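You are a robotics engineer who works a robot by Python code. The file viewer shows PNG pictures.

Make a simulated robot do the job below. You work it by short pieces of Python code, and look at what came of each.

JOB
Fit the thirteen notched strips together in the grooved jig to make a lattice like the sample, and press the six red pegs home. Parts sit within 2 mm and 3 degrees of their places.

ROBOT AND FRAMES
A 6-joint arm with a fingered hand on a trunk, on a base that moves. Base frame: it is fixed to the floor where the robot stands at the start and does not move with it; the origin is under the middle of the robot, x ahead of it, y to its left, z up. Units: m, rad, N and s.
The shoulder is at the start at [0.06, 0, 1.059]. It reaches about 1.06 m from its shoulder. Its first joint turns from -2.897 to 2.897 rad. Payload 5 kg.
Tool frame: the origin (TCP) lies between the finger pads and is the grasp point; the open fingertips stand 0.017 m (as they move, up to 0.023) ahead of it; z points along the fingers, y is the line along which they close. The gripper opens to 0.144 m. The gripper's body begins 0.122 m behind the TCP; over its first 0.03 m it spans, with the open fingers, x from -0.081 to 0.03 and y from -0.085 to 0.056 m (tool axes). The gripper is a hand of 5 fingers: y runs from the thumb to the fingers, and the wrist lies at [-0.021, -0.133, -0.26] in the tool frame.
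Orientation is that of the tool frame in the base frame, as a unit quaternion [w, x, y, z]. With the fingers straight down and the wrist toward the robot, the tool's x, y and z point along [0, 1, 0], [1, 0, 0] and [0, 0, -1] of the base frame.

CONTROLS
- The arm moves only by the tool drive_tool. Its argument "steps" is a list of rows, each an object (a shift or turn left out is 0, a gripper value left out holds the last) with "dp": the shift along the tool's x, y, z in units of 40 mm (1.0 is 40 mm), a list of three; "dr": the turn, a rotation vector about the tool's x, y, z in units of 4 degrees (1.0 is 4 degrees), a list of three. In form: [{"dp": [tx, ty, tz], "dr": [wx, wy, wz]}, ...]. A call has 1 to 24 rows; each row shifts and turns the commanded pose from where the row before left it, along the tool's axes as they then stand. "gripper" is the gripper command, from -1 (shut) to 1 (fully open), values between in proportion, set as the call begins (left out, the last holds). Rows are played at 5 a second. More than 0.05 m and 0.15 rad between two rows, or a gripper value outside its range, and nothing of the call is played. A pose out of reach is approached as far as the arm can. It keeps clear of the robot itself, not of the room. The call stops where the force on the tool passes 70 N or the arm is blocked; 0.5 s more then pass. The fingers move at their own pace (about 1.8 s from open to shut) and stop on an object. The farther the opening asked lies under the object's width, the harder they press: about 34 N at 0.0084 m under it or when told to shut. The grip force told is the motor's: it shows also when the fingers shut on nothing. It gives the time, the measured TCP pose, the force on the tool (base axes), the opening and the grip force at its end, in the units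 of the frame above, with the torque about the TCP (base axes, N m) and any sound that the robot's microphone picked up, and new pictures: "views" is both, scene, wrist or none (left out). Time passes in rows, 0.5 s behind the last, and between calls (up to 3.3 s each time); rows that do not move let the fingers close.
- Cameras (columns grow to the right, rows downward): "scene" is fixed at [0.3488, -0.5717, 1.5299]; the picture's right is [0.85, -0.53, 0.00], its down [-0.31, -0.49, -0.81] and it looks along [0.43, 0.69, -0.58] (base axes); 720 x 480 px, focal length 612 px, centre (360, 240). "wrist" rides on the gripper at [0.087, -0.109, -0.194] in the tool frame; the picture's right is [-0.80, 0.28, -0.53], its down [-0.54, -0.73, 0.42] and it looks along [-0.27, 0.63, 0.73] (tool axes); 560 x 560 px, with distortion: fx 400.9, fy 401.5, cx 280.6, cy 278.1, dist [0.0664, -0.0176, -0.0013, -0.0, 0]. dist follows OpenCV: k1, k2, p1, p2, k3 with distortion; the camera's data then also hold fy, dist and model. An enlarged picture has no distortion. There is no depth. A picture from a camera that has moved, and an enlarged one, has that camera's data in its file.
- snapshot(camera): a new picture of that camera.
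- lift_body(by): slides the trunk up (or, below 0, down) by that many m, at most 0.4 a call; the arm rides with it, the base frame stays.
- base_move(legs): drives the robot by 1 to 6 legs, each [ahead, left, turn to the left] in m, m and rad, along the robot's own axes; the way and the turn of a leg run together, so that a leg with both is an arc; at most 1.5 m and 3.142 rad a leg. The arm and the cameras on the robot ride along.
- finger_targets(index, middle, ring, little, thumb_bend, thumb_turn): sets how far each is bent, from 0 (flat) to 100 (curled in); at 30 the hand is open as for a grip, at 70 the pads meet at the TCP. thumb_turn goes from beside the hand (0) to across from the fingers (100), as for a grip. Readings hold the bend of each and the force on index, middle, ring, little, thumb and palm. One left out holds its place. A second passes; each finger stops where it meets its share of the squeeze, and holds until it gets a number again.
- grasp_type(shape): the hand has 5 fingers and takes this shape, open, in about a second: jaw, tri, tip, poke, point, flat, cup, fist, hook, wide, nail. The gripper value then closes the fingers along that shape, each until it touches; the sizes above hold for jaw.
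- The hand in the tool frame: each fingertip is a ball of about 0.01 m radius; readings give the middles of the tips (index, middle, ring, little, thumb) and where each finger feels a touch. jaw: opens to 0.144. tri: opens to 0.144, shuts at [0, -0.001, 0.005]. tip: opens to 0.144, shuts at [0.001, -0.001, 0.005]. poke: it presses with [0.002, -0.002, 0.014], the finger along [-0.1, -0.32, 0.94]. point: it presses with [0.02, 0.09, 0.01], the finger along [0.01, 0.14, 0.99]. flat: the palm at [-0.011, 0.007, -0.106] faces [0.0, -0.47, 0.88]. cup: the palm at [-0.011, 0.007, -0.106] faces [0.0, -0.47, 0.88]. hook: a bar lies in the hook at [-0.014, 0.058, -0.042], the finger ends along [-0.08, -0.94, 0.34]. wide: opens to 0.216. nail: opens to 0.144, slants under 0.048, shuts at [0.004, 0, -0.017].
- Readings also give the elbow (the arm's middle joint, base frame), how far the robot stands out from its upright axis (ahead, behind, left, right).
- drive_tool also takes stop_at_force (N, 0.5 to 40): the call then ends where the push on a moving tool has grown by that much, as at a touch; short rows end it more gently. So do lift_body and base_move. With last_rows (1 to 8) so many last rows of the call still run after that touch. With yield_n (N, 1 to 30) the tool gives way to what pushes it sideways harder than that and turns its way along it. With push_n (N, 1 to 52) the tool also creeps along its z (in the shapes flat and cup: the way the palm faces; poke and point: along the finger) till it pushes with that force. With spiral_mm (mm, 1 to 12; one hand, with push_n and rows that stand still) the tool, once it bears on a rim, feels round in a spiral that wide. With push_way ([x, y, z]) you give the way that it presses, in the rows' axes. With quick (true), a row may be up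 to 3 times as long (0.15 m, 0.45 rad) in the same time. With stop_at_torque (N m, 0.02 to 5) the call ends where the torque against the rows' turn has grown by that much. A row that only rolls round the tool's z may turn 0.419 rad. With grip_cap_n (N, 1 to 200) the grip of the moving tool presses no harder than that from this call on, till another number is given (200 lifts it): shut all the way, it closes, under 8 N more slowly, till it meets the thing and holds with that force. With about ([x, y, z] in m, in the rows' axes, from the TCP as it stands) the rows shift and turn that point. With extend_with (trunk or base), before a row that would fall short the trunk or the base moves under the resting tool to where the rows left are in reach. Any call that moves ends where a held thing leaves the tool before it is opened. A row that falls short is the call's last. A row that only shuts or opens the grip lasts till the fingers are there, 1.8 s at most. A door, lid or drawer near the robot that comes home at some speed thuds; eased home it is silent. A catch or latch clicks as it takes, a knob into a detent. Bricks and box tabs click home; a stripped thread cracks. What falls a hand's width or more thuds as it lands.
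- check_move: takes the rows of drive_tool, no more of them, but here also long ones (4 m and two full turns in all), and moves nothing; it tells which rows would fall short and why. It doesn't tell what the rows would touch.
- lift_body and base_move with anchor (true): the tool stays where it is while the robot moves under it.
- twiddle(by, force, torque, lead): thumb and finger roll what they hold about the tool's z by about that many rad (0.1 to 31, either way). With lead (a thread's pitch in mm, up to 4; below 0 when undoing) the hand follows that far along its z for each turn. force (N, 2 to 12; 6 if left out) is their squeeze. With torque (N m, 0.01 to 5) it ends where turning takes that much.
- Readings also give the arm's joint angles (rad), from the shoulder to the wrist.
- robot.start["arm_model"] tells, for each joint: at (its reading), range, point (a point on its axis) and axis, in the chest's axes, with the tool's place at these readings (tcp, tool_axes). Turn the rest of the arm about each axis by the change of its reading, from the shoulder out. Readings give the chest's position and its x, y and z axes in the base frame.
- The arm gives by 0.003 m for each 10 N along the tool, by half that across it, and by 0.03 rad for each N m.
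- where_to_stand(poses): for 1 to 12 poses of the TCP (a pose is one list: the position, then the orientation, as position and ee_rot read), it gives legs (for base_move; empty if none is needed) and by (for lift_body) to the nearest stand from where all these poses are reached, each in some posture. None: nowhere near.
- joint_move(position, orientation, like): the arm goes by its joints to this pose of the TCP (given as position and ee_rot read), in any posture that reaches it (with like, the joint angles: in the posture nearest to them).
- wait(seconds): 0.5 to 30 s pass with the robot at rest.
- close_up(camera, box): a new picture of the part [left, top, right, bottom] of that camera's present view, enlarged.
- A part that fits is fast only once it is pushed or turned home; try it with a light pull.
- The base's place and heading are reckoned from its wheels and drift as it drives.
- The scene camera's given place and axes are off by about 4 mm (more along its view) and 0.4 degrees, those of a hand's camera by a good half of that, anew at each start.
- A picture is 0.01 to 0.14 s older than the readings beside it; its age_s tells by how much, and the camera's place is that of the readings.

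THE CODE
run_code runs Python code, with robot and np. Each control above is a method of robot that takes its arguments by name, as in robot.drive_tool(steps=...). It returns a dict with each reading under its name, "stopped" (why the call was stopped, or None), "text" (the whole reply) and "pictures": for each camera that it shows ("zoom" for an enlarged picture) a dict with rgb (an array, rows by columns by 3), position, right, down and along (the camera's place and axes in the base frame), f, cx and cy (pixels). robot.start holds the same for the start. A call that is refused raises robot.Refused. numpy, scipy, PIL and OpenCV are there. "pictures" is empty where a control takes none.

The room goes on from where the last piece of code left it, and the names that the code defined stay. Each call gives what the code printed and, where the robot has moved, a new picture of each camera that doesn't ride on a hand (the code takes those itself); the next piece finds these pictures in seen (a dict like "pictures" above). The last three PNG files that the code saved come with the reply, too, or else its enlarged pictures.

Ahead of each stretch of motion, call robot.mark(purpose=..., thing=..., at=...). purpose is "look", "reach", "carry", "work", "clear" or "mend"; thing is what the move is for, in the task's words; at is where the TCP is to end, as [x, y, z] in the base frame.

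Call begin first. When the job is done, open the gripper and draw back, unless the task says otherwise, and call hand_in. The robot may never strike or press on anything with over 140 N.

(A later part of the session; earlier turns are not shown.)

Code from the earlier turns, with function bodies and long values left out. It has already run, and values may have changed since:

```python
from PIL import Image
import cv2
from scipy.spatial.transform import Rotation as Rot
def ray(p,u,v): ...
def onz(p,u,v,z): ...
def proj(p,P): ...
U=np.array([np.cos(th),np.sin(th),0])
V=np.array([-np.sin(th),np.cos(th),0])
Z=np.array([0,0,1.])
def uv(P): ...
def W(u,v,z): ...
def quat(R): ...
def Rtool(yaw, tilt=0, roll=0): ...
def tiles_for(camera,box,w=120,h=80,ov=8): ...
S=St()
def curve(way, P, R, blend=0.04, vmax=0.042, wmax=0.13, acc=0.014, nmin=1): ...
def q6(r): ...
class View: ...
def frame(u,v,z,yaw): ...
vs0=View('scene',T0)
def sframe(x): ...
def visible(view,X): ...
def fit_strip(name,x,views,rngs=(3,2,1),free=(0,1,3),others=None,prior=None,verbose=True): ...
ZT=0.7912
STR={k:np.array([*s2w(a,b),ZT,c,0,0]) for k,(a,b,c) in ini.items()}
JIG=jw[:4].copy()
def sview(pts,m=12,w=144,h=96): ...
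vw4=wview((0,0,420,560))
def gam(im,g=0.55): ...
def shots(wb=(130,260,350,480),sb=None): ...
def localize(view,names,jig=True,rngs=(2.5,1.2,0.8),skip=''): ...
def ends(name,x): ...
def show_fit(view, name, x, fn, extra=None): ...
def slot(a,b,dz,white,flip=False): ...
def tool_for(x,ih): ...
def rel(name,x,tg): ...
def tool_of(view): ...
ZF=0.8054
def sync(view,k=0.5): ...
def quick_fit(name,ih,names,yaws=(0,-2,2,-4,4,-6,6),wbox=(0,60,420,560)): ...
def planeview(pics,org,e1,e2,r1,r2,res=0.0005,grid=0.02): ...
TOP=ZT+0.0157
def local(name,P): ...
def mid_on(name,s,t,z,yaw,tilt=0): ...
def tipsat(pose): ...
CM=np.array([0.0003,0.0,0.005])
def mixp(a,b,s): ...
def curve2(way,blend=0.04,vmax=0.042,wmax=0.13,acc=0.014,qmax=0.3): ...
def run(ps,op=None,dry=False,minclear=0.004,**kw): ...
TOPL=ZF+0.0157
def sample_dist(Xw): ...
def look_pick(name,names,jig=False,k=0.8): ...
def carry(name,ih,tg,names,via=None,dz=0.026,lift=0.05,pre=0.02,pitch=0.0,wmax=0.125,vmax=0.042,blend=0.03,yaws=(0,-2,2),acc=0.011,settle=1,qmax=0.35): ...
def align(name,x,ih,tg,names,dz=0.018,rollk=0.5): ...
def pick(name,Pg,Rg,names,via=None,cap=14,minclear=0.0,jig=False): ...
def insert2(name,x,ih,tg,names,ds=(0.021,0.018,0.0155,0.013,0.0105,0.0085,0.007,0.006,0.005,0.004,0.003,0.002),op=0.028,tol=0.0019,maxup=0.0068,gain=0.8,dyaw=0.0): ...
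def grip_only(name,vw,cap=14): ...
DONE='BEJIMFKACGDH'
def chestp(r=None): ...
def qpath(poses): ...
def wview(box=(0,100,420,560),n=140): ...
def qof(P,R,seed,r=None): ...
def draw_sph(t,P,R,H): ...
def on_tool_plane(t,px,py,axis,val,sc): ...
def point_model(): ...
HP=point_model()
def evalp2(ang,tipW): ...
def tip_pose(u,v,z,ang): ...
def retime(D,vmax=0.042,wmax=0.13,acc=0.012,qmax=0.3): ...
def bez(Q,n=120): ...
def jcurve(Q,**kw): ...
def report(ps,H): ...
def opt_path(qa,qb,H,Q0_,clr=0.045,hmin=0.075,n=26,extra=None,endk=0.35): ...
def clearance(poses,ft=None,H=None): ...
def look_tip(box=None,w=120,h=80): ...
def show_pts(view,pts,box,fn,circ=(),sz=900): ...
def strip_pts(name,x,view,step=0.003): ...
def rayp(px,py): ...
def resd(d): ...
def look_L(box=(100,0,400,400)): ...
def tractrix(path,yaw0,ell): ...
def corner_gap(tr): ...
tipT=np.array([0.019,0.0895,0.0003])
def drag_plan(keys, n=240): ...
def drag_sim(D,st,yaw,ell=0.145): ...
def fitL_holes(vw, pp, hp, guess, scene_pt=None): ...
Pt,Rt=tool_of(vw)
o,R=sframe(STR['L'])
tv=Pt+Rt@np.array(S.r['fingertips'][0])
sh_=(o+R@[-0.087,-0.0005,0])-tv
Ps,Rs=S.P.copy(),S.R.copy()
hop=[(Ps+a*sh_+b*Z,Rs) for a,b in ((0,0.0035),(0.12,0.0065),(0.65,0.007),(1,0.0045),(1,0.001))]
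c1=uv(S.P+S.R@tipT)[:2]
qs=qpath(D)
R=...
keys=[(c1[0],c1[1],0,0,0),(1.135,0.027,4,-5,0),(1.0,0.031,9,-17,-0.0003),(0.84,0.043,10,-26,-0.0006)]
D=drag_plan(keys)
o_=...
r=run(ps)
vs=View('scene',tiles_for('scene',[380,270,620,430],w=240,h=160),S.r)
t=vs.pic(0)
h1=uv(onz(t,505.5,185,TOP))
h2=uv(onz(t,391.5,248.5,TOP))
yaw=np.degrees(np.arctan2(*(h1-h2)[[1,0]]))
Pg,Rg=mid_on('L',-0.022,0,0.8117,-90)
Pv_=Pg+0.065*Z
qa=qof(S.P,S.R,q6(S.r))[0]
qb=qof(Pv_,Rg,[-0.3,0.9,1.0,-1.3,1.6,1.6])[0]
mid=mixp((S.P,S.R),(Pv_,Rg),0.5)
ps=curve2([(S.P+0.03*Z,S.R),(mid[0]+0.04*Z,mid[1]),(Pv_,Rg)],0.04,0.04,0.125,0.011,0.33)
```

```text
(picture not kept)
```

```python
Pg,Rg=mid_on('L',-0.022,0,0.8067,-90); Pv_=Pg+0.06*Z
mid=mixp((S.P,S.R),(Pv_,Rg),0.5)
ps=curve2([(S.P+0.03*Z,S.R),(mid[0]+0.03*Z,mid[1]),(Pv_,Rg)],0.04,0.04,0.125,0.011,0.33)
robot.mark(purpose='reach',thing='the last brown strip',at=[float(c) for c in Pg])
r=run(ps)
r=robot.grasp_type(shape='tip'); S.r=r; HCUR=None; print(r['opening'],r['fingertips'])
Ph=Pg+0.022*Z
ps=curve([(Ph,Rg)],S.P,S.R,vmax=0.007,acc=0.003,wmax=0.04)
r=run(ps,op=0.031,grip_cap_n=14); print(r['fingertips'])
vw=wview((0,0,420,560)); vs=sview(ends('L',STR['L']))
STR['L']=fit_strip('L',STR['L'],[vs],rngs=(2,1.5,1))
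localize(vw,['L'],jig=False,rngs=(4,2.5,1.2,0.8)); sync(vw,0.8)
i_,t_=tipsat(tool_of(vw)); print('index',(local('L',i_)*1000).round(1),'thumb',(local('L',t_)*1000).round(1))
show_fit(vw,'L',STR['L'],'a.png')
# has the sample moved?
vq=View('scene',tiles_for('scene',[480,150,660,340],w=120,h=80),S.r)
A=planeview(vs0.pics(),W(0,0.1215,0),U,Z,(0.95,1.2),(0.78,1.09),res=0.0004,grid=0.5); B=planeview(vq.pics(),W(0,0.1215,0),U,Z,(0.95,1.2),(0.78,1.09),res=0.0004,grid=0.5)
Image.fromarray(np.hstack([A,np.dstack([A[...,1],B[...,1],B[...,1]])])).save('b.png')
```

```text
20 rows {'q': array([-0.12,  0.76,  0.97, -1.21,  1.82,  1.18]), 'err': 0.0, 'q5': 0.68, 'lim': 0.44, 'step': 0.1} sample 0.0917 every row is in reach
t 284.3 uvz [0.9182 0.0615 0.8737] err mm [ 1.2 -0.1  2. ] rot err deg [ 0.05 -0.22  0.  ] F [0.5 0.7 0.4] T [0.02 0.04 0.  ] open 0.1361 grip 0.1 stop None []
0.1295 [[0.0009, 0.0813, 0.0037], [-0.0122, -0.006, -0.0686], [-0.0351, -0.0115, -0.0825], [-0.0521, -0.0139, -0.0898], [0.0017, -0.0763, 0.0051]]
8 rows {'q': array([-0.12,  0.77,  1.05, -1.18,  1.72,  1.27]), 'err': 0.0, 'q5': 1.72, 'lim': 0.94, 'step': 0.02} sample 0.0556 every row is in reach
t 288.4 uvz [0.9171 0.0611 0.8341] err mm [ 0.1 -0.5  0.4] rot err deg [ 0.02 -0.11  0.12] F [ 0.5 -0.  -0.3] T [-0.03 -0.01 -0.01] open 0.0319 grip 0.1 stop None []
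[[-0.0003, 0.0252, 0.0063], [-0.0116, -0.0055, -0.0671], [-0.0348, -0.0104, -0.0791], [-0.0511, -0.0119, -0.0885], [0.0005, -0.0289, 0.0036]]
L [ 0.9379  0.0669  0.7934 12.7666  0.      0.    ] [(53, 0.07)]
loc {'L': 62} med 0.03 d [-0.05  0.21 -0.36] [ 0.09  0.02 -0.  ]
vision-cmd mm [-1.11  0.68 -1.11] deg [ 0.19 -0.07  0.05]
index [-22.6 -24.9  32.9] thumb [-22.   29.2  35.7]
at 288 s; pictures: scene, a.png, b.png
```

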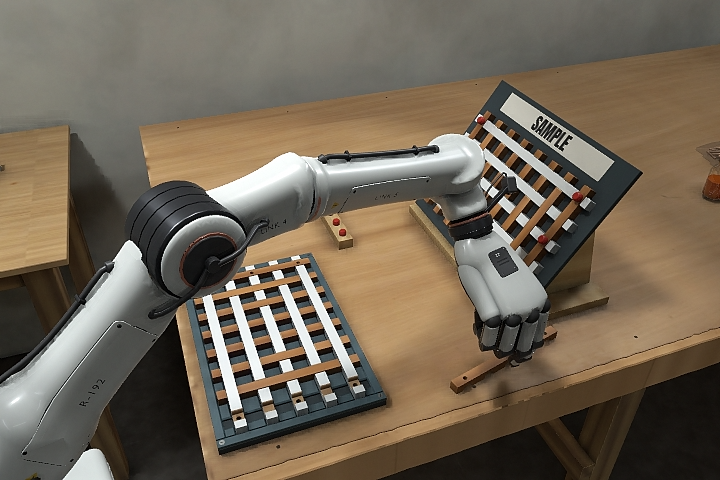

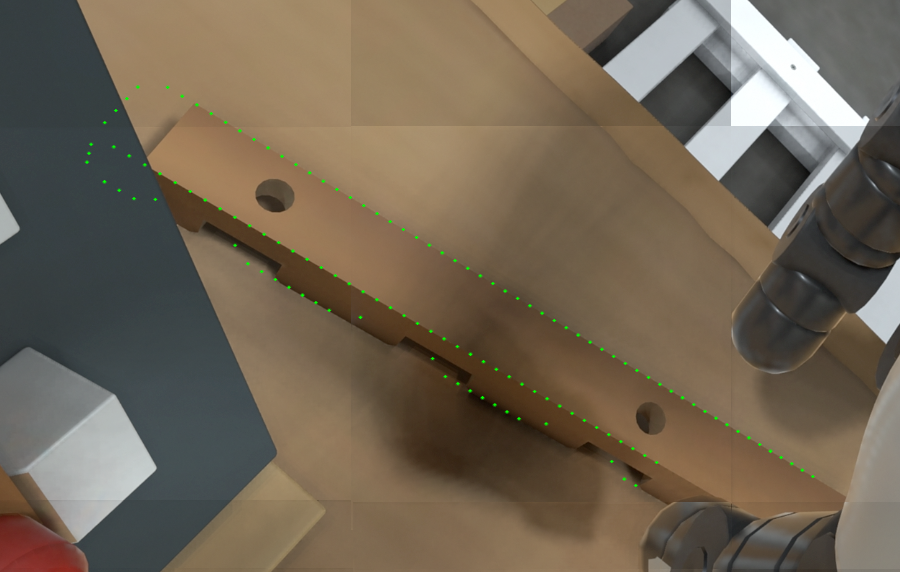

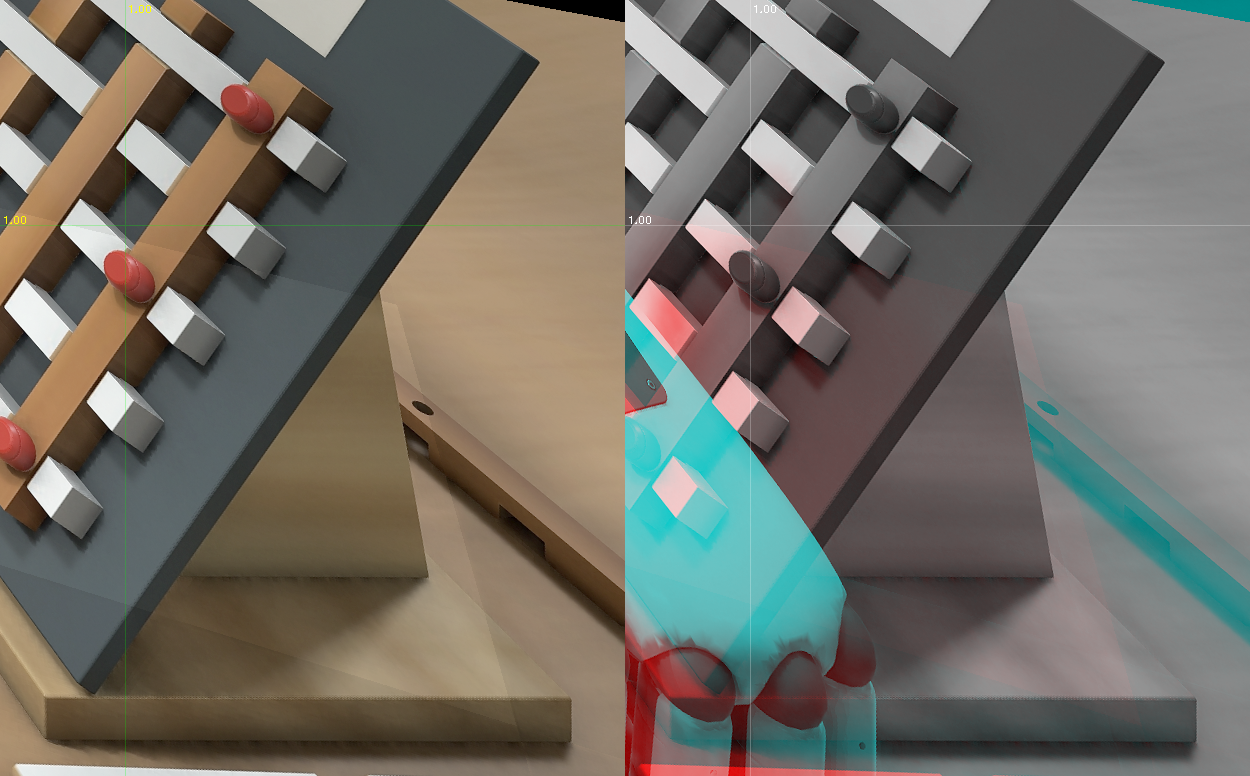

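```python
vs=View('scene',tiles_for('scene',[420,290,600,410],w=180,h=120),S.r); t=vs.pic(0)
im=gam(t['rgb'],0.7).copy()
o,R=sframe(STR['L'])
for s in (-0.088,0,0.088): 
    q=proj(t,o+R@[s,0,0.0157])[0]; cv2.circle(im,(int(q[0]),int(q[1])),2,(0,255,0),-1)
Image.fromarray(cv2.resize(im,None,fx=1.5,fy=1.5)).save('b.png')
vw.d=np.zeros(6)
im=planeview(vw.pics(),W(0,0,TOP),U,V,(0.88,1.08),(0.02,0.14),res=0.0002,grid=0.02); Image.fromarray(im).save('a.png')
```

```text
at 288 s; pictures: b.png, a.png
```

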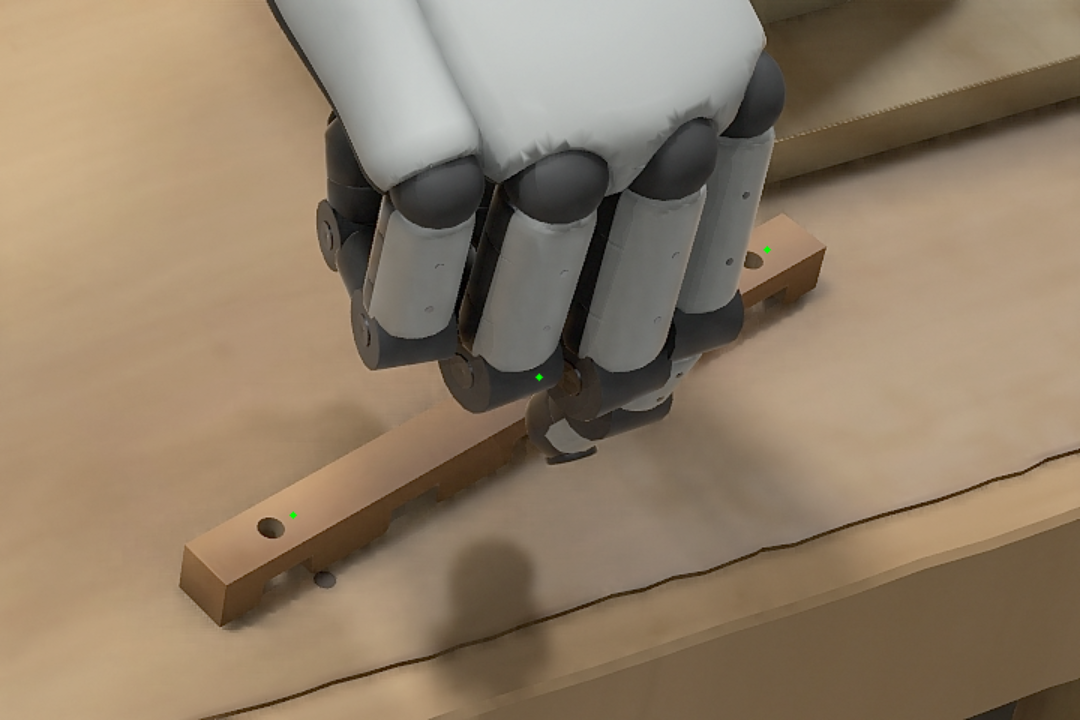

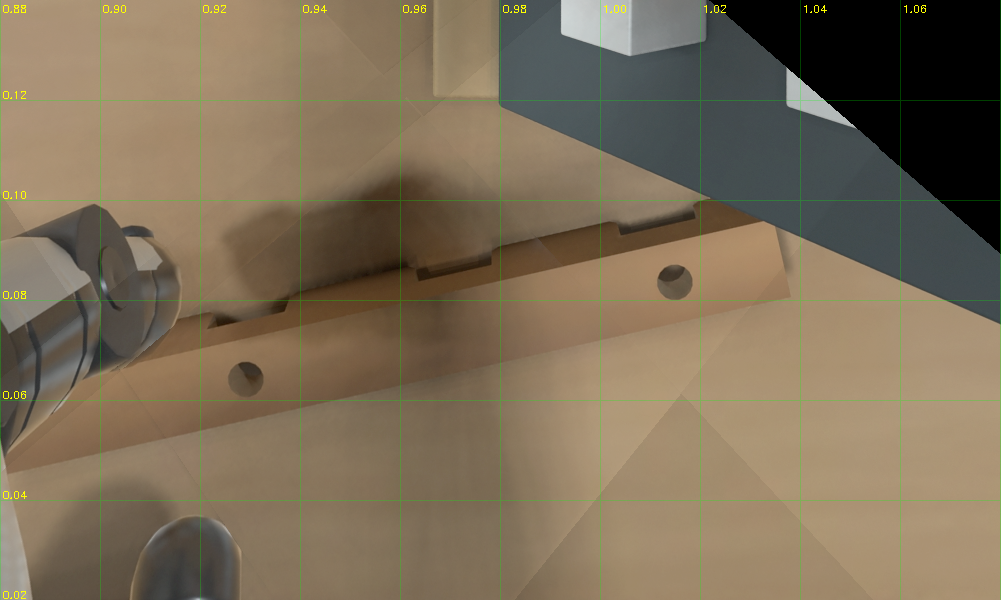

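```python
vs=sview(ends('L',np.array([0.929,0.0648,ZT,12.8,0,0])))
STR['L']=fit_strip('L',[0.929,0.0648,ZT,12.8,0,0],[vs],rngs=(2,1.5,1))
localize(vw,['L'],jig=False,rngs=(2.5,1.2,0.8)); sync(vw,0.8)
Pg,Rg=mid_on('L',-0.022,0,0.8067,-90); print(uv(Pg),uv(S.P))
robot.mark(purpose='reach',thing='the last brown strip',at=[float(c) for c in Pg])
ih=pick('L',Pg,Rg,['L'],via=[(Pg+0.014*Z,Rg)]) if False else None
ps=curve([(Pg+0.013*Z,Rg),(Pg+0.004*Z,Rg)],S.P,S.R,vmax=0.005,acc=0.005,wmax=0.04,blend=0.004)+[(Pg+(0.004-0.001*k)*Z,Rg) for k in range(1,9)]
r=run(ps,stop_at_force=2.5,minclear=0.0); print('touch',r.get('touch'))
vw=look_pick('L',['L'],False,k=0.5); print(tool_of(vw)[0][2],Pg[2])
assert tool_of(vw)[0][2]<Pg[2]+0.0016,'not down'
ih=grip_only('L',vw); print((ih[0]*1000).round(1),Rot.from_matrix(ih[1]).as_euler('xyz',degrees=True))
shots()
```

```text
L [ 0.9308  0.0653  0.7934 12.7404  0.      0.    ] [(80, 0.06)]
loc {'L': 64} med 0.02 d [ 0.24  0.2  -0.55] [ 0.08 -0.05  0.02]
vision-cmd mm [ 0.34  0.09 -0.47] deg [ 0.03 -0.08  0.03]
[0.9091 0.0604 0.8117] [0.9164 0.0622 0.8324]
13 rows {'q': array([-0.12,  0.76,  1.13, -1.15,  1.65,  1.35]), 'err': 0.0, 'q5': 1.65, 'lim': 1.02, 'step': 0.02} sample 0.0562 every row is in reach
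t 291.5 uvz [0.9094 0.0604 0.8126] err mm [ 0.3 -0.   0. ] rot err deg [ 0.05 -0.22 -0.41] F [-0.1 -0.4  0.5] T [-0.02 -0.   -0.01] open 0.0296 grip 0.0 stop stopped in row 13: the force on the tool changed by as much as was asked; the commanded pose now lies on the row's line, as far along as the tool got []
touch [[0.0038, 0.0283, 0.0186], None, None, None, None]
loc {'L': 74} med 0.02 d [ 0.37  0.39 -0.64] [ 0.1  -0.09  0.01]
vision-cmd mm [ 1.05 -0.25 -1.76] deg [ 0.19 -0.14 -0.19]
index [-21.7 -25.7  11.1] thumb [-21.3  26.8  14.2]
0.8108355953165317 0.8117
t 293.8 uvz [0.9104 0.0584 0.8125] err mm [ 0.8 -1.8  0.8] rot err deg [ 0.04 -0.02 -0.31] F [0.3 0.2 0.4] T [-0.01  0.03  0.02] open 0.0118 grip 14.4 stop None []
[[0.0008, 0.0075, 0.0056], None, None, None, [0.001, -0.0077, 0.0042]] [13.2, 0.1, 0.0, 0.0, 13.2, 0.1]
L [ 0.9302  0.0646  0.7934 14.2798  0.      0.    ] [(63, 0.02)]
[20.  -0.4 17.8] [179.9064  -0.2877  -1.8268]
at 294 s; pictures: scene, a.png, b.png
```

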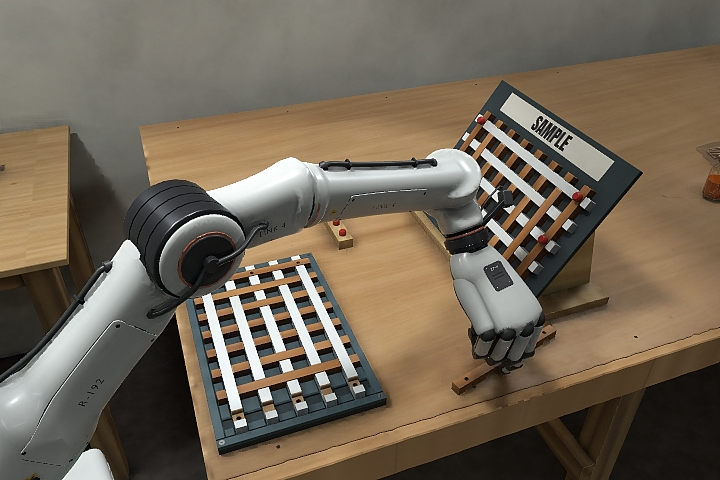

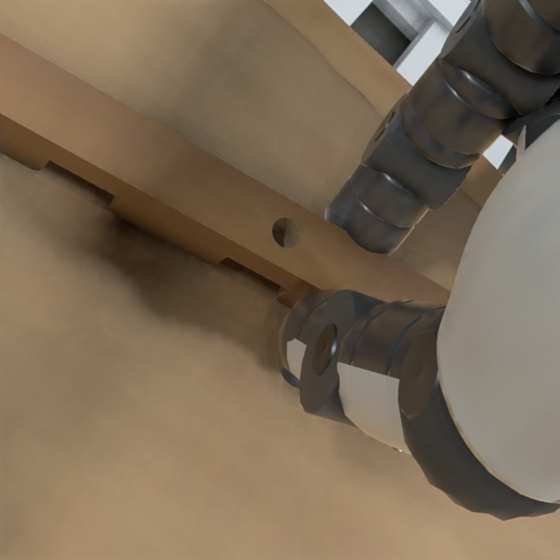

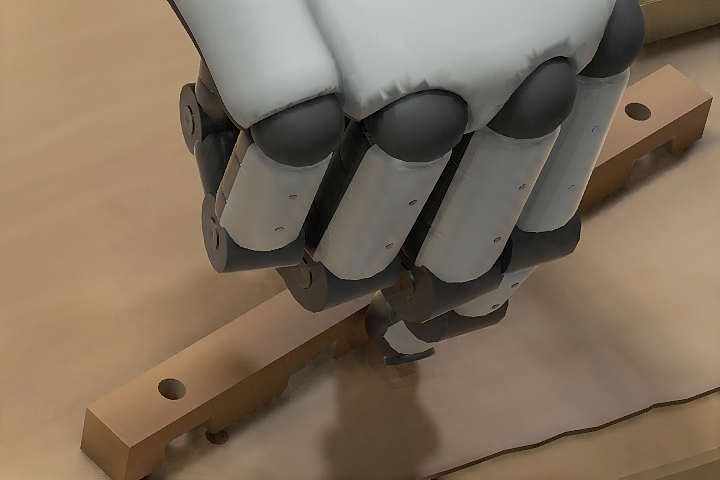

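```python
tg=slot(0.0001,-0.154,0,False); names=list('CMBGFJKD'); print(tg)
Pe,Re=tool_for(tg,ih); print(uv(Pe))
robot.mark(purpose='carry',thing='the last brown strip',at=[float(c) for c in Pe])
x,ih=carry('L',ih,tg,names,via=[(S.P+0.06*Z-0.012*U-0.004*V,S.R)],pitch=-0.6,settle=2)
```

```text
[ 0.5925  0.0898  0.8054 -0.2304  0.      0.    ]
[0.5724 0.09   0.8231]
strip to sample 0.029
15 rows {'q': array([-0.45,  0.01,  2.09, -1.05,  1.8 ,  1.86]), 'err': 0.0, 'q5': 1.67, 'lim': 0.48, 'step': 0.15} sample 0.0647 every row is in reach
t 297.2 uvz [0.5737 0.0911 0.848 ] err mm [ 1.4  1.  -0.9] rot err deg [-0.02 -0.03 -0.08] F [0.2 0.2 0.2] T [-0.    0.01  0.01] open 0.0118 grip 14.5 stop None []
loc {'C': 45, 'M': 25, 'G': 12, 'F': 26, 'J': 19, 'K': 13, 'D': 9, 'jig': 8} med 0.08 d [0.95 0.08 0.44] [-0.02 -0.12 -0.01]
best 98 of 160 [ 0.595   0.0897  0.8317 -0.2621 -0.0305  0.4403]
off target (along, across, up) mm: end0 [ 2.43  0.02 26.27] end1 [ 2.43 -0.1  26.39] roll 0.44
vision-cmd mm [2.6  0.01 0.82] deg [-0.04 -0.06  0.01]
grip 13.0 13.1 ih [19.8 -0.4 18.3]
at 297 s; pictures: scene, a.png, b.png
```

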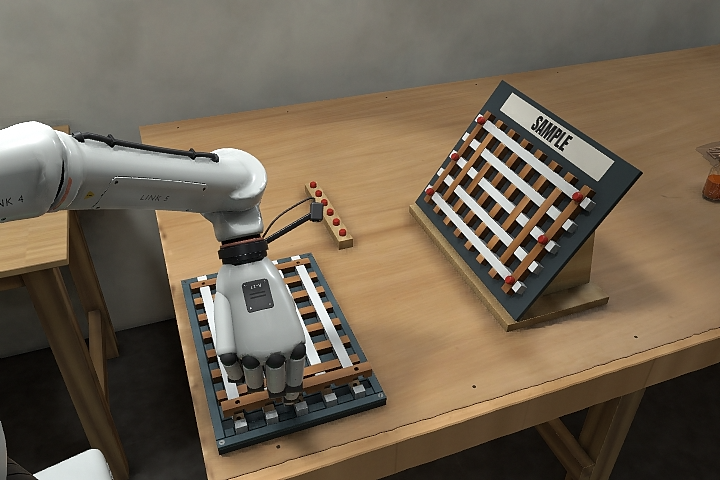

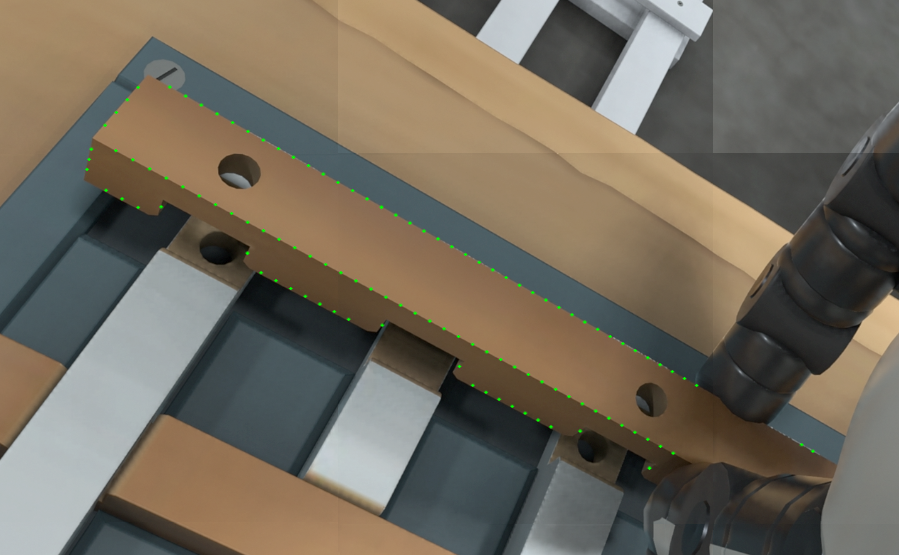

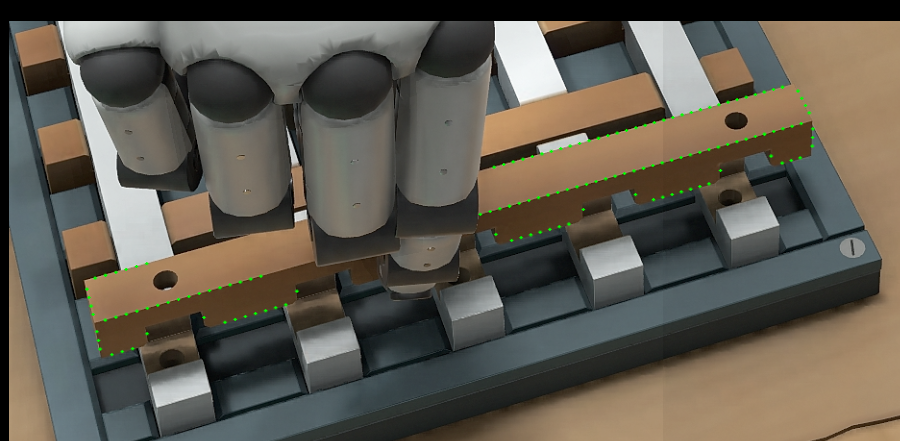

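```python
x,ih,e=align('L',x,ih,tg,names,dz=0.0175); print(e)
```

```text
5 rows {'q': array([-0.45,  0.03,  2.09, -1.05,  1.78,  1.88]), 'err': 0.0, 'q5': 1.78, 'lim': 0.47, 'step': 0.01} sample 0.3387 every row is in reach
t 298.4 uvz [0.5732 0.0894 0.8414] err mm [ 0.8 -0.7  0.5] rot err deg [ 0.25 -0.   -0.13] F [-0.4  0.3 -0.4] T [0.01 0.   0.01] open 0.0119 grip 13.6 stop None []
loc {'C': 46, 'M': 26, 'G': 13, 'F': 27, 'J': 22, 'K': 12, 'D': 9, 'jig': 8} med 0.08 d [1.27 0.24 0.84] [-0.12 -0.13 -0.04]
best 110 of 156 [ 0.5937  0.0889  0.8238 -3.0835 -0.2058  0.3312]
off target (along, across, up) mm: end0 [ 1.32  4.66 18.03] end1 [ 1.05 -6.3  18.82] roll 0.33
vision-cmd mm [0.86 0.32 0.96] deg [ 0.11 -0.06  0.02]
0.006298558307384809
at 298 s; pictures: scene, a.png, b.png
```

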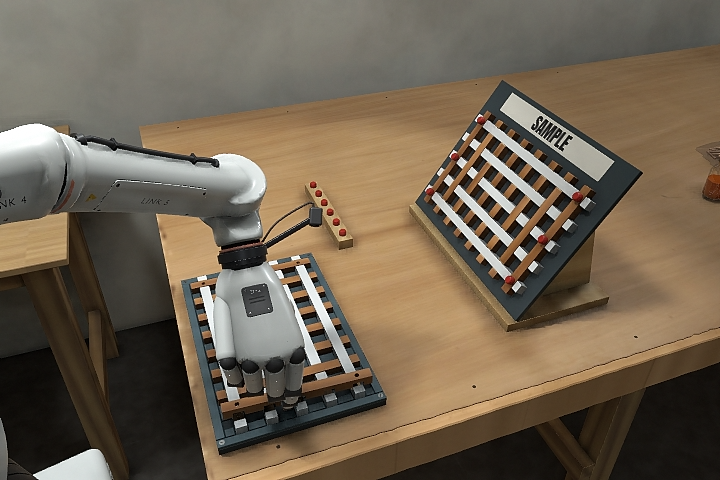

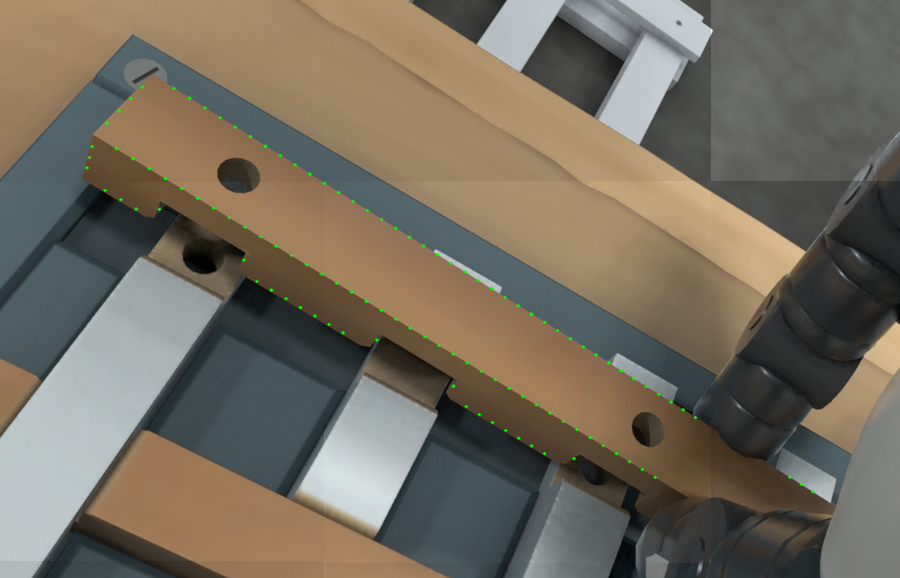

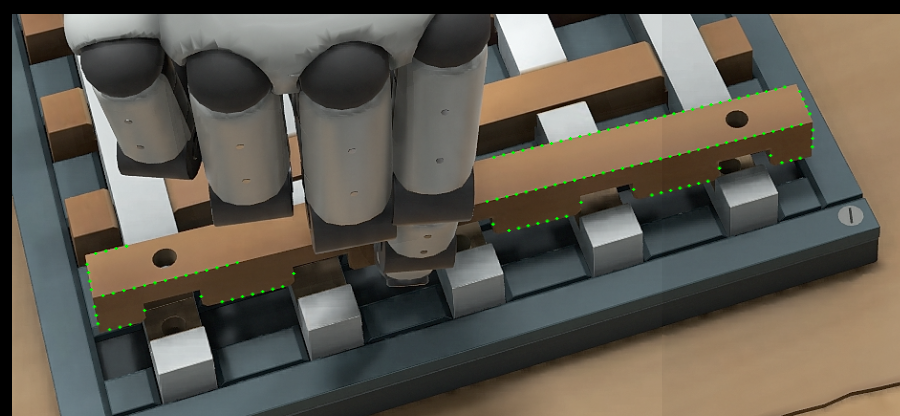

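```python
print(Rot.from_matrix(ih[1]).as_euler('xyz',degrees=True),S.r['touch'],S.r['finger forces'],S.r['fingertips'])
for k in range(2):
    x2,ih2,vw,vs=quick_fit('L',ih,names,yaws=(0,1.5,-1.5,3),wbox=(0,0,420,560)); rel('L',x2,tg)
Image.new('RGB',(8,8)).save('s.png')
```

```text
[-179.6623   -0.7717    1.0913] [[0.0012, 0.0074, 0.0067], None, None, None, [0.0007, -0.008, 0.0041]] [13.5, 0.0, 0.0, 0.1, 13.5, 0.0] [[0.0007, 0.0144, 0.0055], [-0.0119, -0.003, -0.0825], [-0.0358, -0.0062, -0.0926], [-0.0521, -0.0076, -0.1001], [0.0008, -0.0155, 0.004]]
loc {'C': 46, 'M': 26, 'G': 13, 'F': 23, 'J': 23, 'K': 12, 'D': 9, 'jig': 8} med 0.08 d [1.31 0.14 0.8 ] [-0.09 -0.12 -0.04]
best 111 of 156 [ 0.5937  0.089   0.8238 -3.0789 -0.1998  0.3678]
off target (along, across, up) mm: end0 [ 1.34  4.67 18.02] end1 [ 1.06 -6.27 18.79] roll 0.37
loc {'C': 46, 'M': 26, 'G': 13, 'F': 23, 'J': 23, 'K': 12, 'D': 9, 'jig': 8} med 0.08 d [1.31 0.15 0.8 ] [-0.09 -0.12 -0.04]
best 112 of 156 [ 0.5937  0.089   0.8238 -3.0802 -0.2016  0.3706]
off target (along, across, up) mm: end0 [ 1.34  4.67 18.02] end1 [ 1.06 -6.27 18.79] roll 0.37
at 298 s; pictures: s.png
```

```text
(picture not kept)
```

```python
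x,ih=x2,ih2
x,ih,e=align('L',x,ih,tg,names,dz=0.0172); print(e,Rot.from_matrix(ih[1]).as_euler('xyz',degrees=True))
```

```text
7 rows {'q': array([-0.46,  0.01,  2.11, -1.05,  1.75,  1.86]), 'err': 0.0, 'q5': 1.75, 'lim': 0.46, 'step': 0.01} sample 0.3391 every row is in reach
t 300.0 uvz [0.5696 0.0883 0.8403] err mm [-2.4 -2.  -0.4] rot err deg [-0.11  0.16 -0.23] F [-0.2  0.8 -0.2] T [-0.    0.01 -0.05] open 0.0119 grip 14.3 stop None []
loc {'C': 46, 'M': 24, 'G': 11, 'F': 28, 'J': 23, 'K': 13, 'D': 7, 'jig': 8} med 0.08 d [ 1.69 -0.    1.18] [-0.06 -0.09  0.02]
best 99 of 156 [ 0.5916  0.0884  0.8224 -0.3647  0.0321  0.0452]
off target (along, across, up) mm: end0 [-0.94 -1.14 17.05] end1 [-0.94 -1.66 16.92] roll 0.05
vision-cmd mm [-1.1  -1.36 -0.33] deg [-0.27 -0.02 -0.15]
0.001658894320989859 [-179.5158   -0.8124    1.0771]
at 300 s; pictures: scene, a.png, b.png
```

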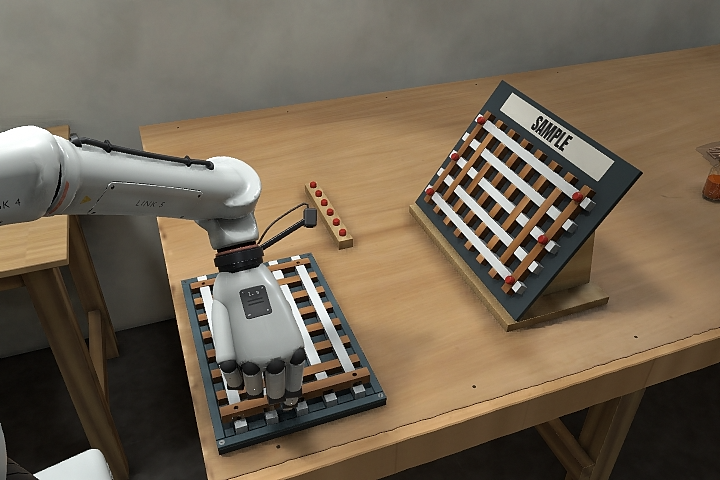

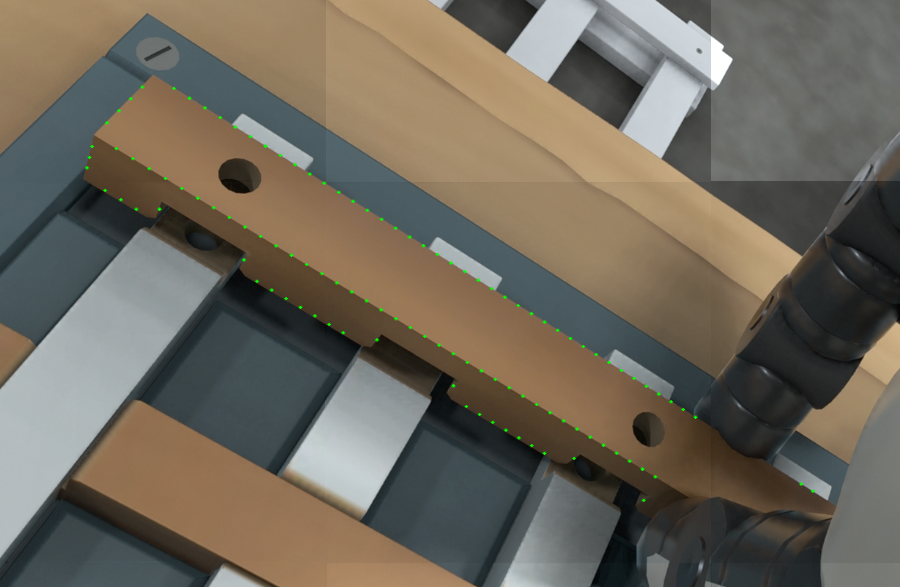

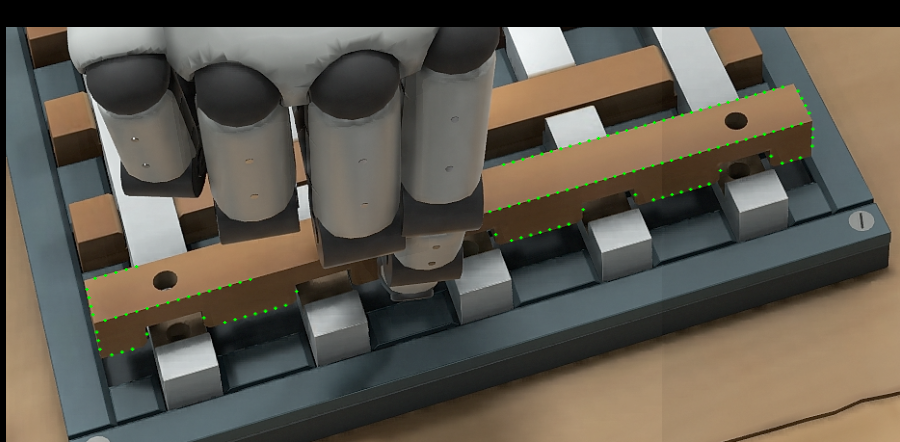

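```python
x,ih,y,vwL=insert2('L',x,ih,tg,names,op=0.027,gain=1.0,dyaw=0.1)
```

```text
10 rows {'q': array([-0.46,  0.04,  2.12, -1.04,  1.71,  1.9 ]), 'err': 0.0, 'q5': 1.71, 'lim': 0.44, 'step': 0.01} sample 0.3362 every row is in reach
t 302.1 uvz [0.5703 0.09   0.8304] err mm [-2.  -0.9  0. ] rot err deg [ 0.05  0.17 -0.24] F [-0.9  0.  -0.7] T [ 0.04  0.02 -0.02] open 0.0119 grip 14.1 stop stopped in row 8: the force on the tool changed by as much as was asked; the commanded pose now lies on the row's line, as far along as the tool got []
[[0.0016, 0.0077, 0.005], None, None, None, [0.0006, -0.008, 0.0038]]
loc {'C': 46, 'M': 23, 'G': 24, 'F': 32, 'J': 25, 'K': 12, 'D': 7, 'jig': 8} med 0.13 d [ 1.26 -0.12  1.22] [-0.03 -0.    0.03]
best 104 of 147 [ 0.5925  0.0891  0.8118 -0.3315  0.261   0.5861]
off target (along, across, up) mm: end0 [ 0.   -0.47  6.89] end1 [-0.   -0.85  5.89] roll 0.59
vision-cmd mm [-0.41 -1.44 -0.93] deg [-0.12  0.11 -0.16]
t 303.8 uvz [0.5705 0.0898 0.8303] err mm [-1.7 -0.3  0.4] rot err deg [ 0.12  0.11 -0.16] F [ 0.4  0.1 -0.5] T [ 0.   -0.01  0.02] open 0.0282 grip 0.1 stop None []
loc {'C': 39, 'M': 23, 'G': 24, 'F': 32, 'J': 26, 'K': 15, 'D': 7} med 0.17 d [ 1.54 -0.64  0.57] [0.11 0.12 0.07]
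L [ 0.5926  0.0895  0.806  -0.157   0.0772 -0.1373] [(58, 0.03), (68, 0.07)]
off target (along, across, up) mm: end0 [ 0.04 -0.45  0.77] end1 [ 0.04 -0.17  0.48] roll -0.14
at 304 s; pictures: scene, a.png, b.png
```

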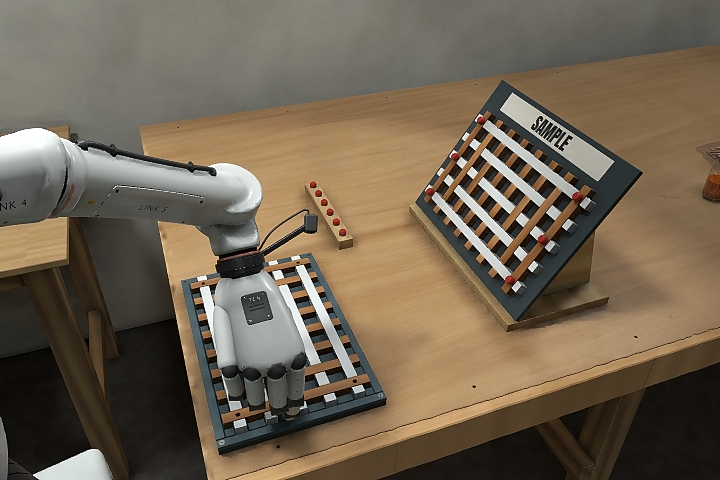

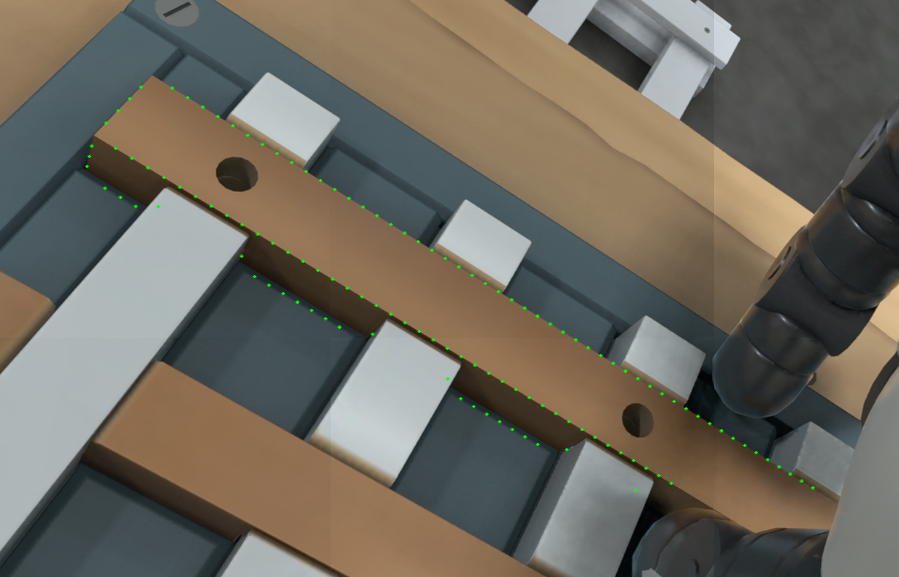

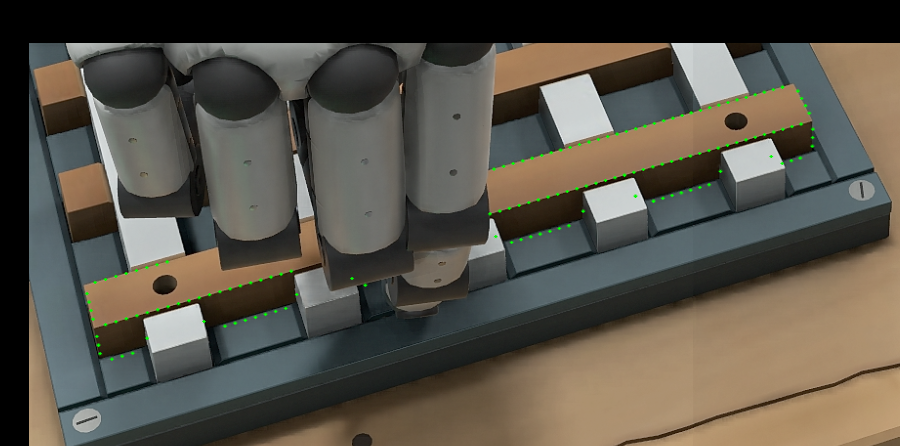

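```python
STR['L']=np.array([0.5926,0.0897,ZF,-0.2,0,0]); DONE=DONE+'L' if 'L' not in DONE else DONE
vp=View('scene',tiles_for('scene',[270,172,390,252],w=120,h=80),S.r); t=vp.pic(0)
Image.fromarray(cv2.resize(gam(t['rgb'],0.75),None,fx=2,fy=2,interpolation=cv2.INTER_CUBIC)).save('a.png')
for nm in ('vw4','vb0','vw3','vw2','vw0'):
    v=globals()[nm]; print(nm,uv(v.pose()[1]),[bool(visible(v,np.array([W(0.80,vv,0.83)]))[0]) for vv in (0.455,0.56,0.66)])
Image.fromarray(planeview(vw4.pics(),W(0,0,0.83),V,-U,(0.42,0.70),(-0.86,-0.74),res=0.0002,grid=0.02)).save('b.png')
```

```text
vw4 [0.4496 0.6424 1.0476] [True, True, True]
vb0 [0.6097 0.4744 1.1209] [True, True, True]
vw3 [0.4833 0.127  1.097 ] [True, True, True]
vw2 [ 0.509  -0.081   1.0859] [True, True, True]
vw0 [ 0.3623 -0.1108  1.2162] [True, True, True]
at 304 s; pictures: a.png, b.png
```

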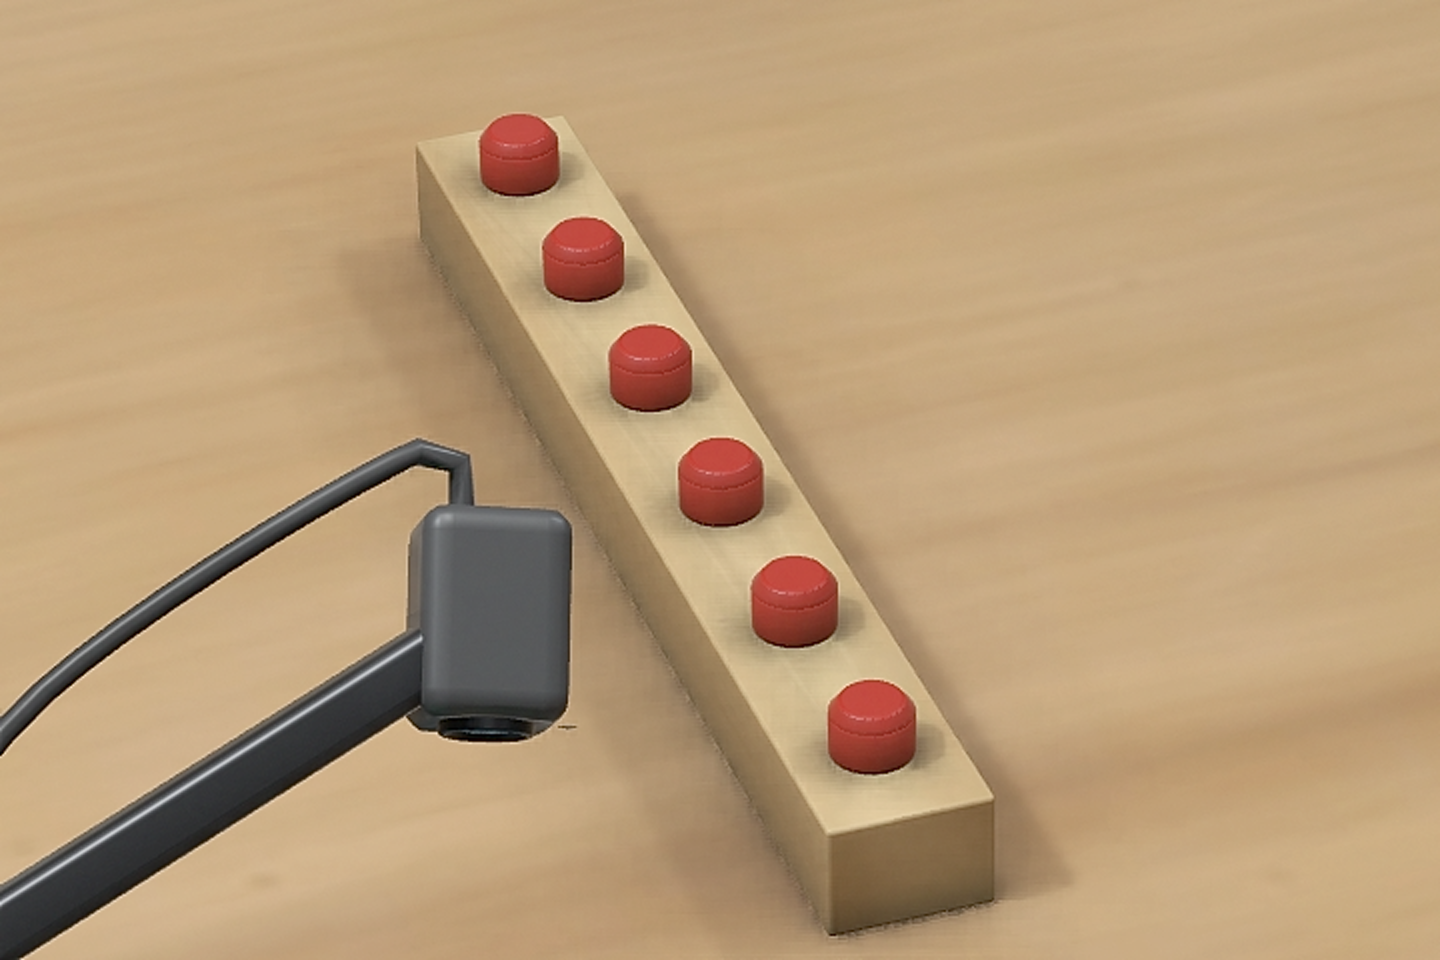

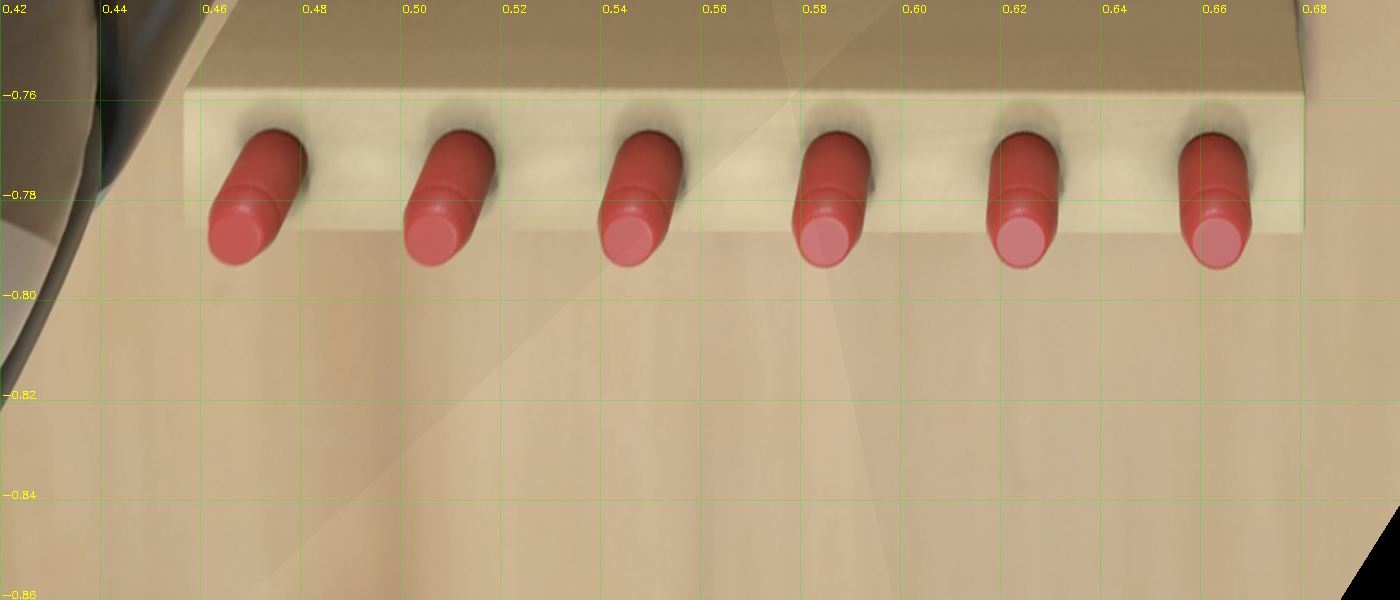

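```python
t=vp.pic(0)
b1=uv(onz(t,833/2,934/2,ZT)); b2=uv(onz(t,993/2,901/2,ZT)); b3=uv(onz(t,421/2,237/2,ZT)); print(b1,b2,b3)
def height_over(t,px,py,b):
    o,d=ray(t,px,py); o=uv(o); d=uv(d); k=((b-o)[:2]@d[:2])/(d[:2]@d[:2]); return o+k*d
print(height_over(t,830/2,834/2,b1),height_over(t,993/2,797/2,b2),height_over(t,416/2,147/2,b3))
def redmask(im):
    f=im.astype(np.float32)+1; return np.clip(((f[...,0]-f[...,1])/(f[...,0]+f[...,1])-0.18)/0.2,0,1)
Image.fromarray((255*redmask(t['rgb'])).astype(np.uint8)).save('a.png')
f=t['rgb'].astype(float)+1; k=(f[...,0]-f[...,1])/(f[...,0]+f[...,1]); print(k[350,435],k[375,435],k[395,440],k[100,500])
# tops seen from the hand camera earlier, and from the scene camera
tops=[(870,699),(794,575),(720,456),(650,342),(583,234),(518,130)]; wt=[(235,238),(431,238),(628,240),(825,241),(1021,242),(1217,243)]
pw=vw4.pose()[1]; PEG=[]
for (a,b),(c,d) in zip(tops,wt):
    X=W(0.74+d*0.0002,0.42+c*0.0002,0.83); dd=(X-pw)/np.linalg.norm(X-pw); o,e=ray(t,a/2,b/2)
    A=2*np.eye(3)-np.outer(dd,dd)-np.outer(e,e); P=np.linalg.solve(A,(np.eye(3)-np.outer(dd,dd))@pw+(np.eye(3)-np.outer(e,e))@o); PEG.append(uv(P)); print(uv(P),np.linalg.norm(np.cross(P-o,e)))
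```

```text
[0.7804 0.4442 0.7934] [0.8087 0.4436 0.7934] [0.7807 0.684  0.7934]
[0.7801 0.4443 0.814 ] [0.8087 0.4436 0.8149] [0.7807 0.684  0.8134]
0.5701754385964912 0.5466666666666666 0.07049608355091384 0.10429447852760736
[0.7942 0.4635 0.8256] 0.000143819610605746
[0.7945 0.5033 0.8254] 9.730710803611011e-05
[0.7948 0.5436 0.8254] 0.000205663627303201
[0.795  0.5838 0.8254] 0.00019150553075827348
[0.7952 0.6237 0.8254] 0.00022369369836563842
[0.7952 0.6637 0.8255] 0.00022097612283232247
at 304 s; pictures: a.png
```

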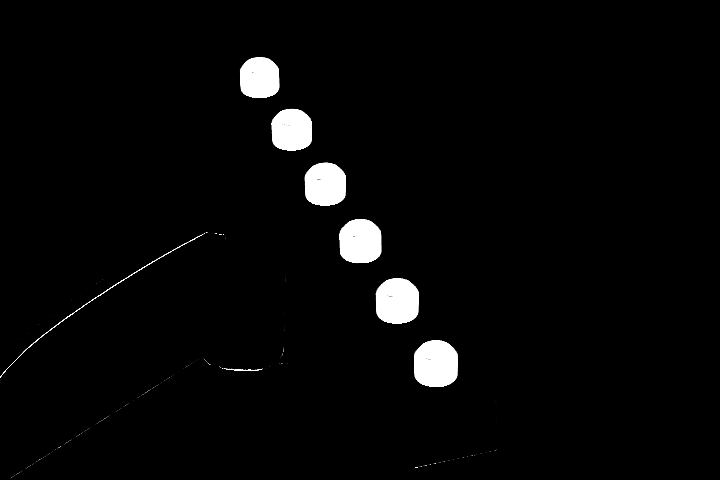

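```python
PEG=np.array(PEG); HT=0.8142
oj,Rj=frame(*JIG)
HOLES={}
for nm in 'HL':
    o,R=sframe(STR[nm])
    for i,s in enumerate((-0.088,0,0.088)): HOLES[nm+str(i)]=np.r_[uv(o+R[:,0]*s)[:2],TOPL]
print(HOLES)
r=robot.snapshot(camera='scene'); t=dict(vs0.pic(0),f=612.1,cx=360,cy=240)
print('left table corner',uv(onz(t,68,262,ZT)),uv(onz(t,69,127,ZT)),'leg feet',uv(onz(t,118,478,0)),uv(onz(t,112,357,0)))
def pl(u,v,z,yaw): return list(map(float,np.r_[W(u,v,z),quat(Rtool(yaw))]))
for yp,yh in ((0,-60),(-30,-60),(-45,-90),(20,-45),(40,-45)):
    poses=[pl(*PEG[k][:2],0.82,yp) for k in (0,5)]+[pl(*HOLES[k][:2],0.83,yh) for k in ('H0','H2','L0','L2')]
    r=robot.where_to_stand(poses=poses); print(yp,yh,r['text'].replace('\n',' '))
Image.new('RGB',(8,8)).save('s.png')
```

```text
{'H0': array([0.5055, 0.398 , 0.8211]), 'H1': array([0.5935, 0.3979, 0.8211]), 'H2': array([0.6815, 0.3978, 0.8211]), 'L0': array([0.5046, 0.09  , 0.8211]), 'L1': array([0.5926, 0.0897, 0.8211]), 'L2': array([0.6806, 0.0894, 0.8211])}
left table corner [0.2716 0.5914 0.7934] [0.2718 1.2379 0.7934] leg feet [0.1995 0.6703 0.    ] [0.2068 1.1519 0.    ]
0 -60 legs: [[0.0, 0.375, 0.0]] by: 0.0
-30 -60 legs: [[0.0, 0.375, 0.0]] by: 0.0
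-45 -90 legs: [[0.0, 0.375, 0.0]] by: 0.0
20 -45 legs: [[0.0, 0.375, 0.0]] by: 0.0
40 -45 legs: [[0.0, 0.375, 0.0]] by: 0.0
at 304 s; pictures: scene, s.png
```

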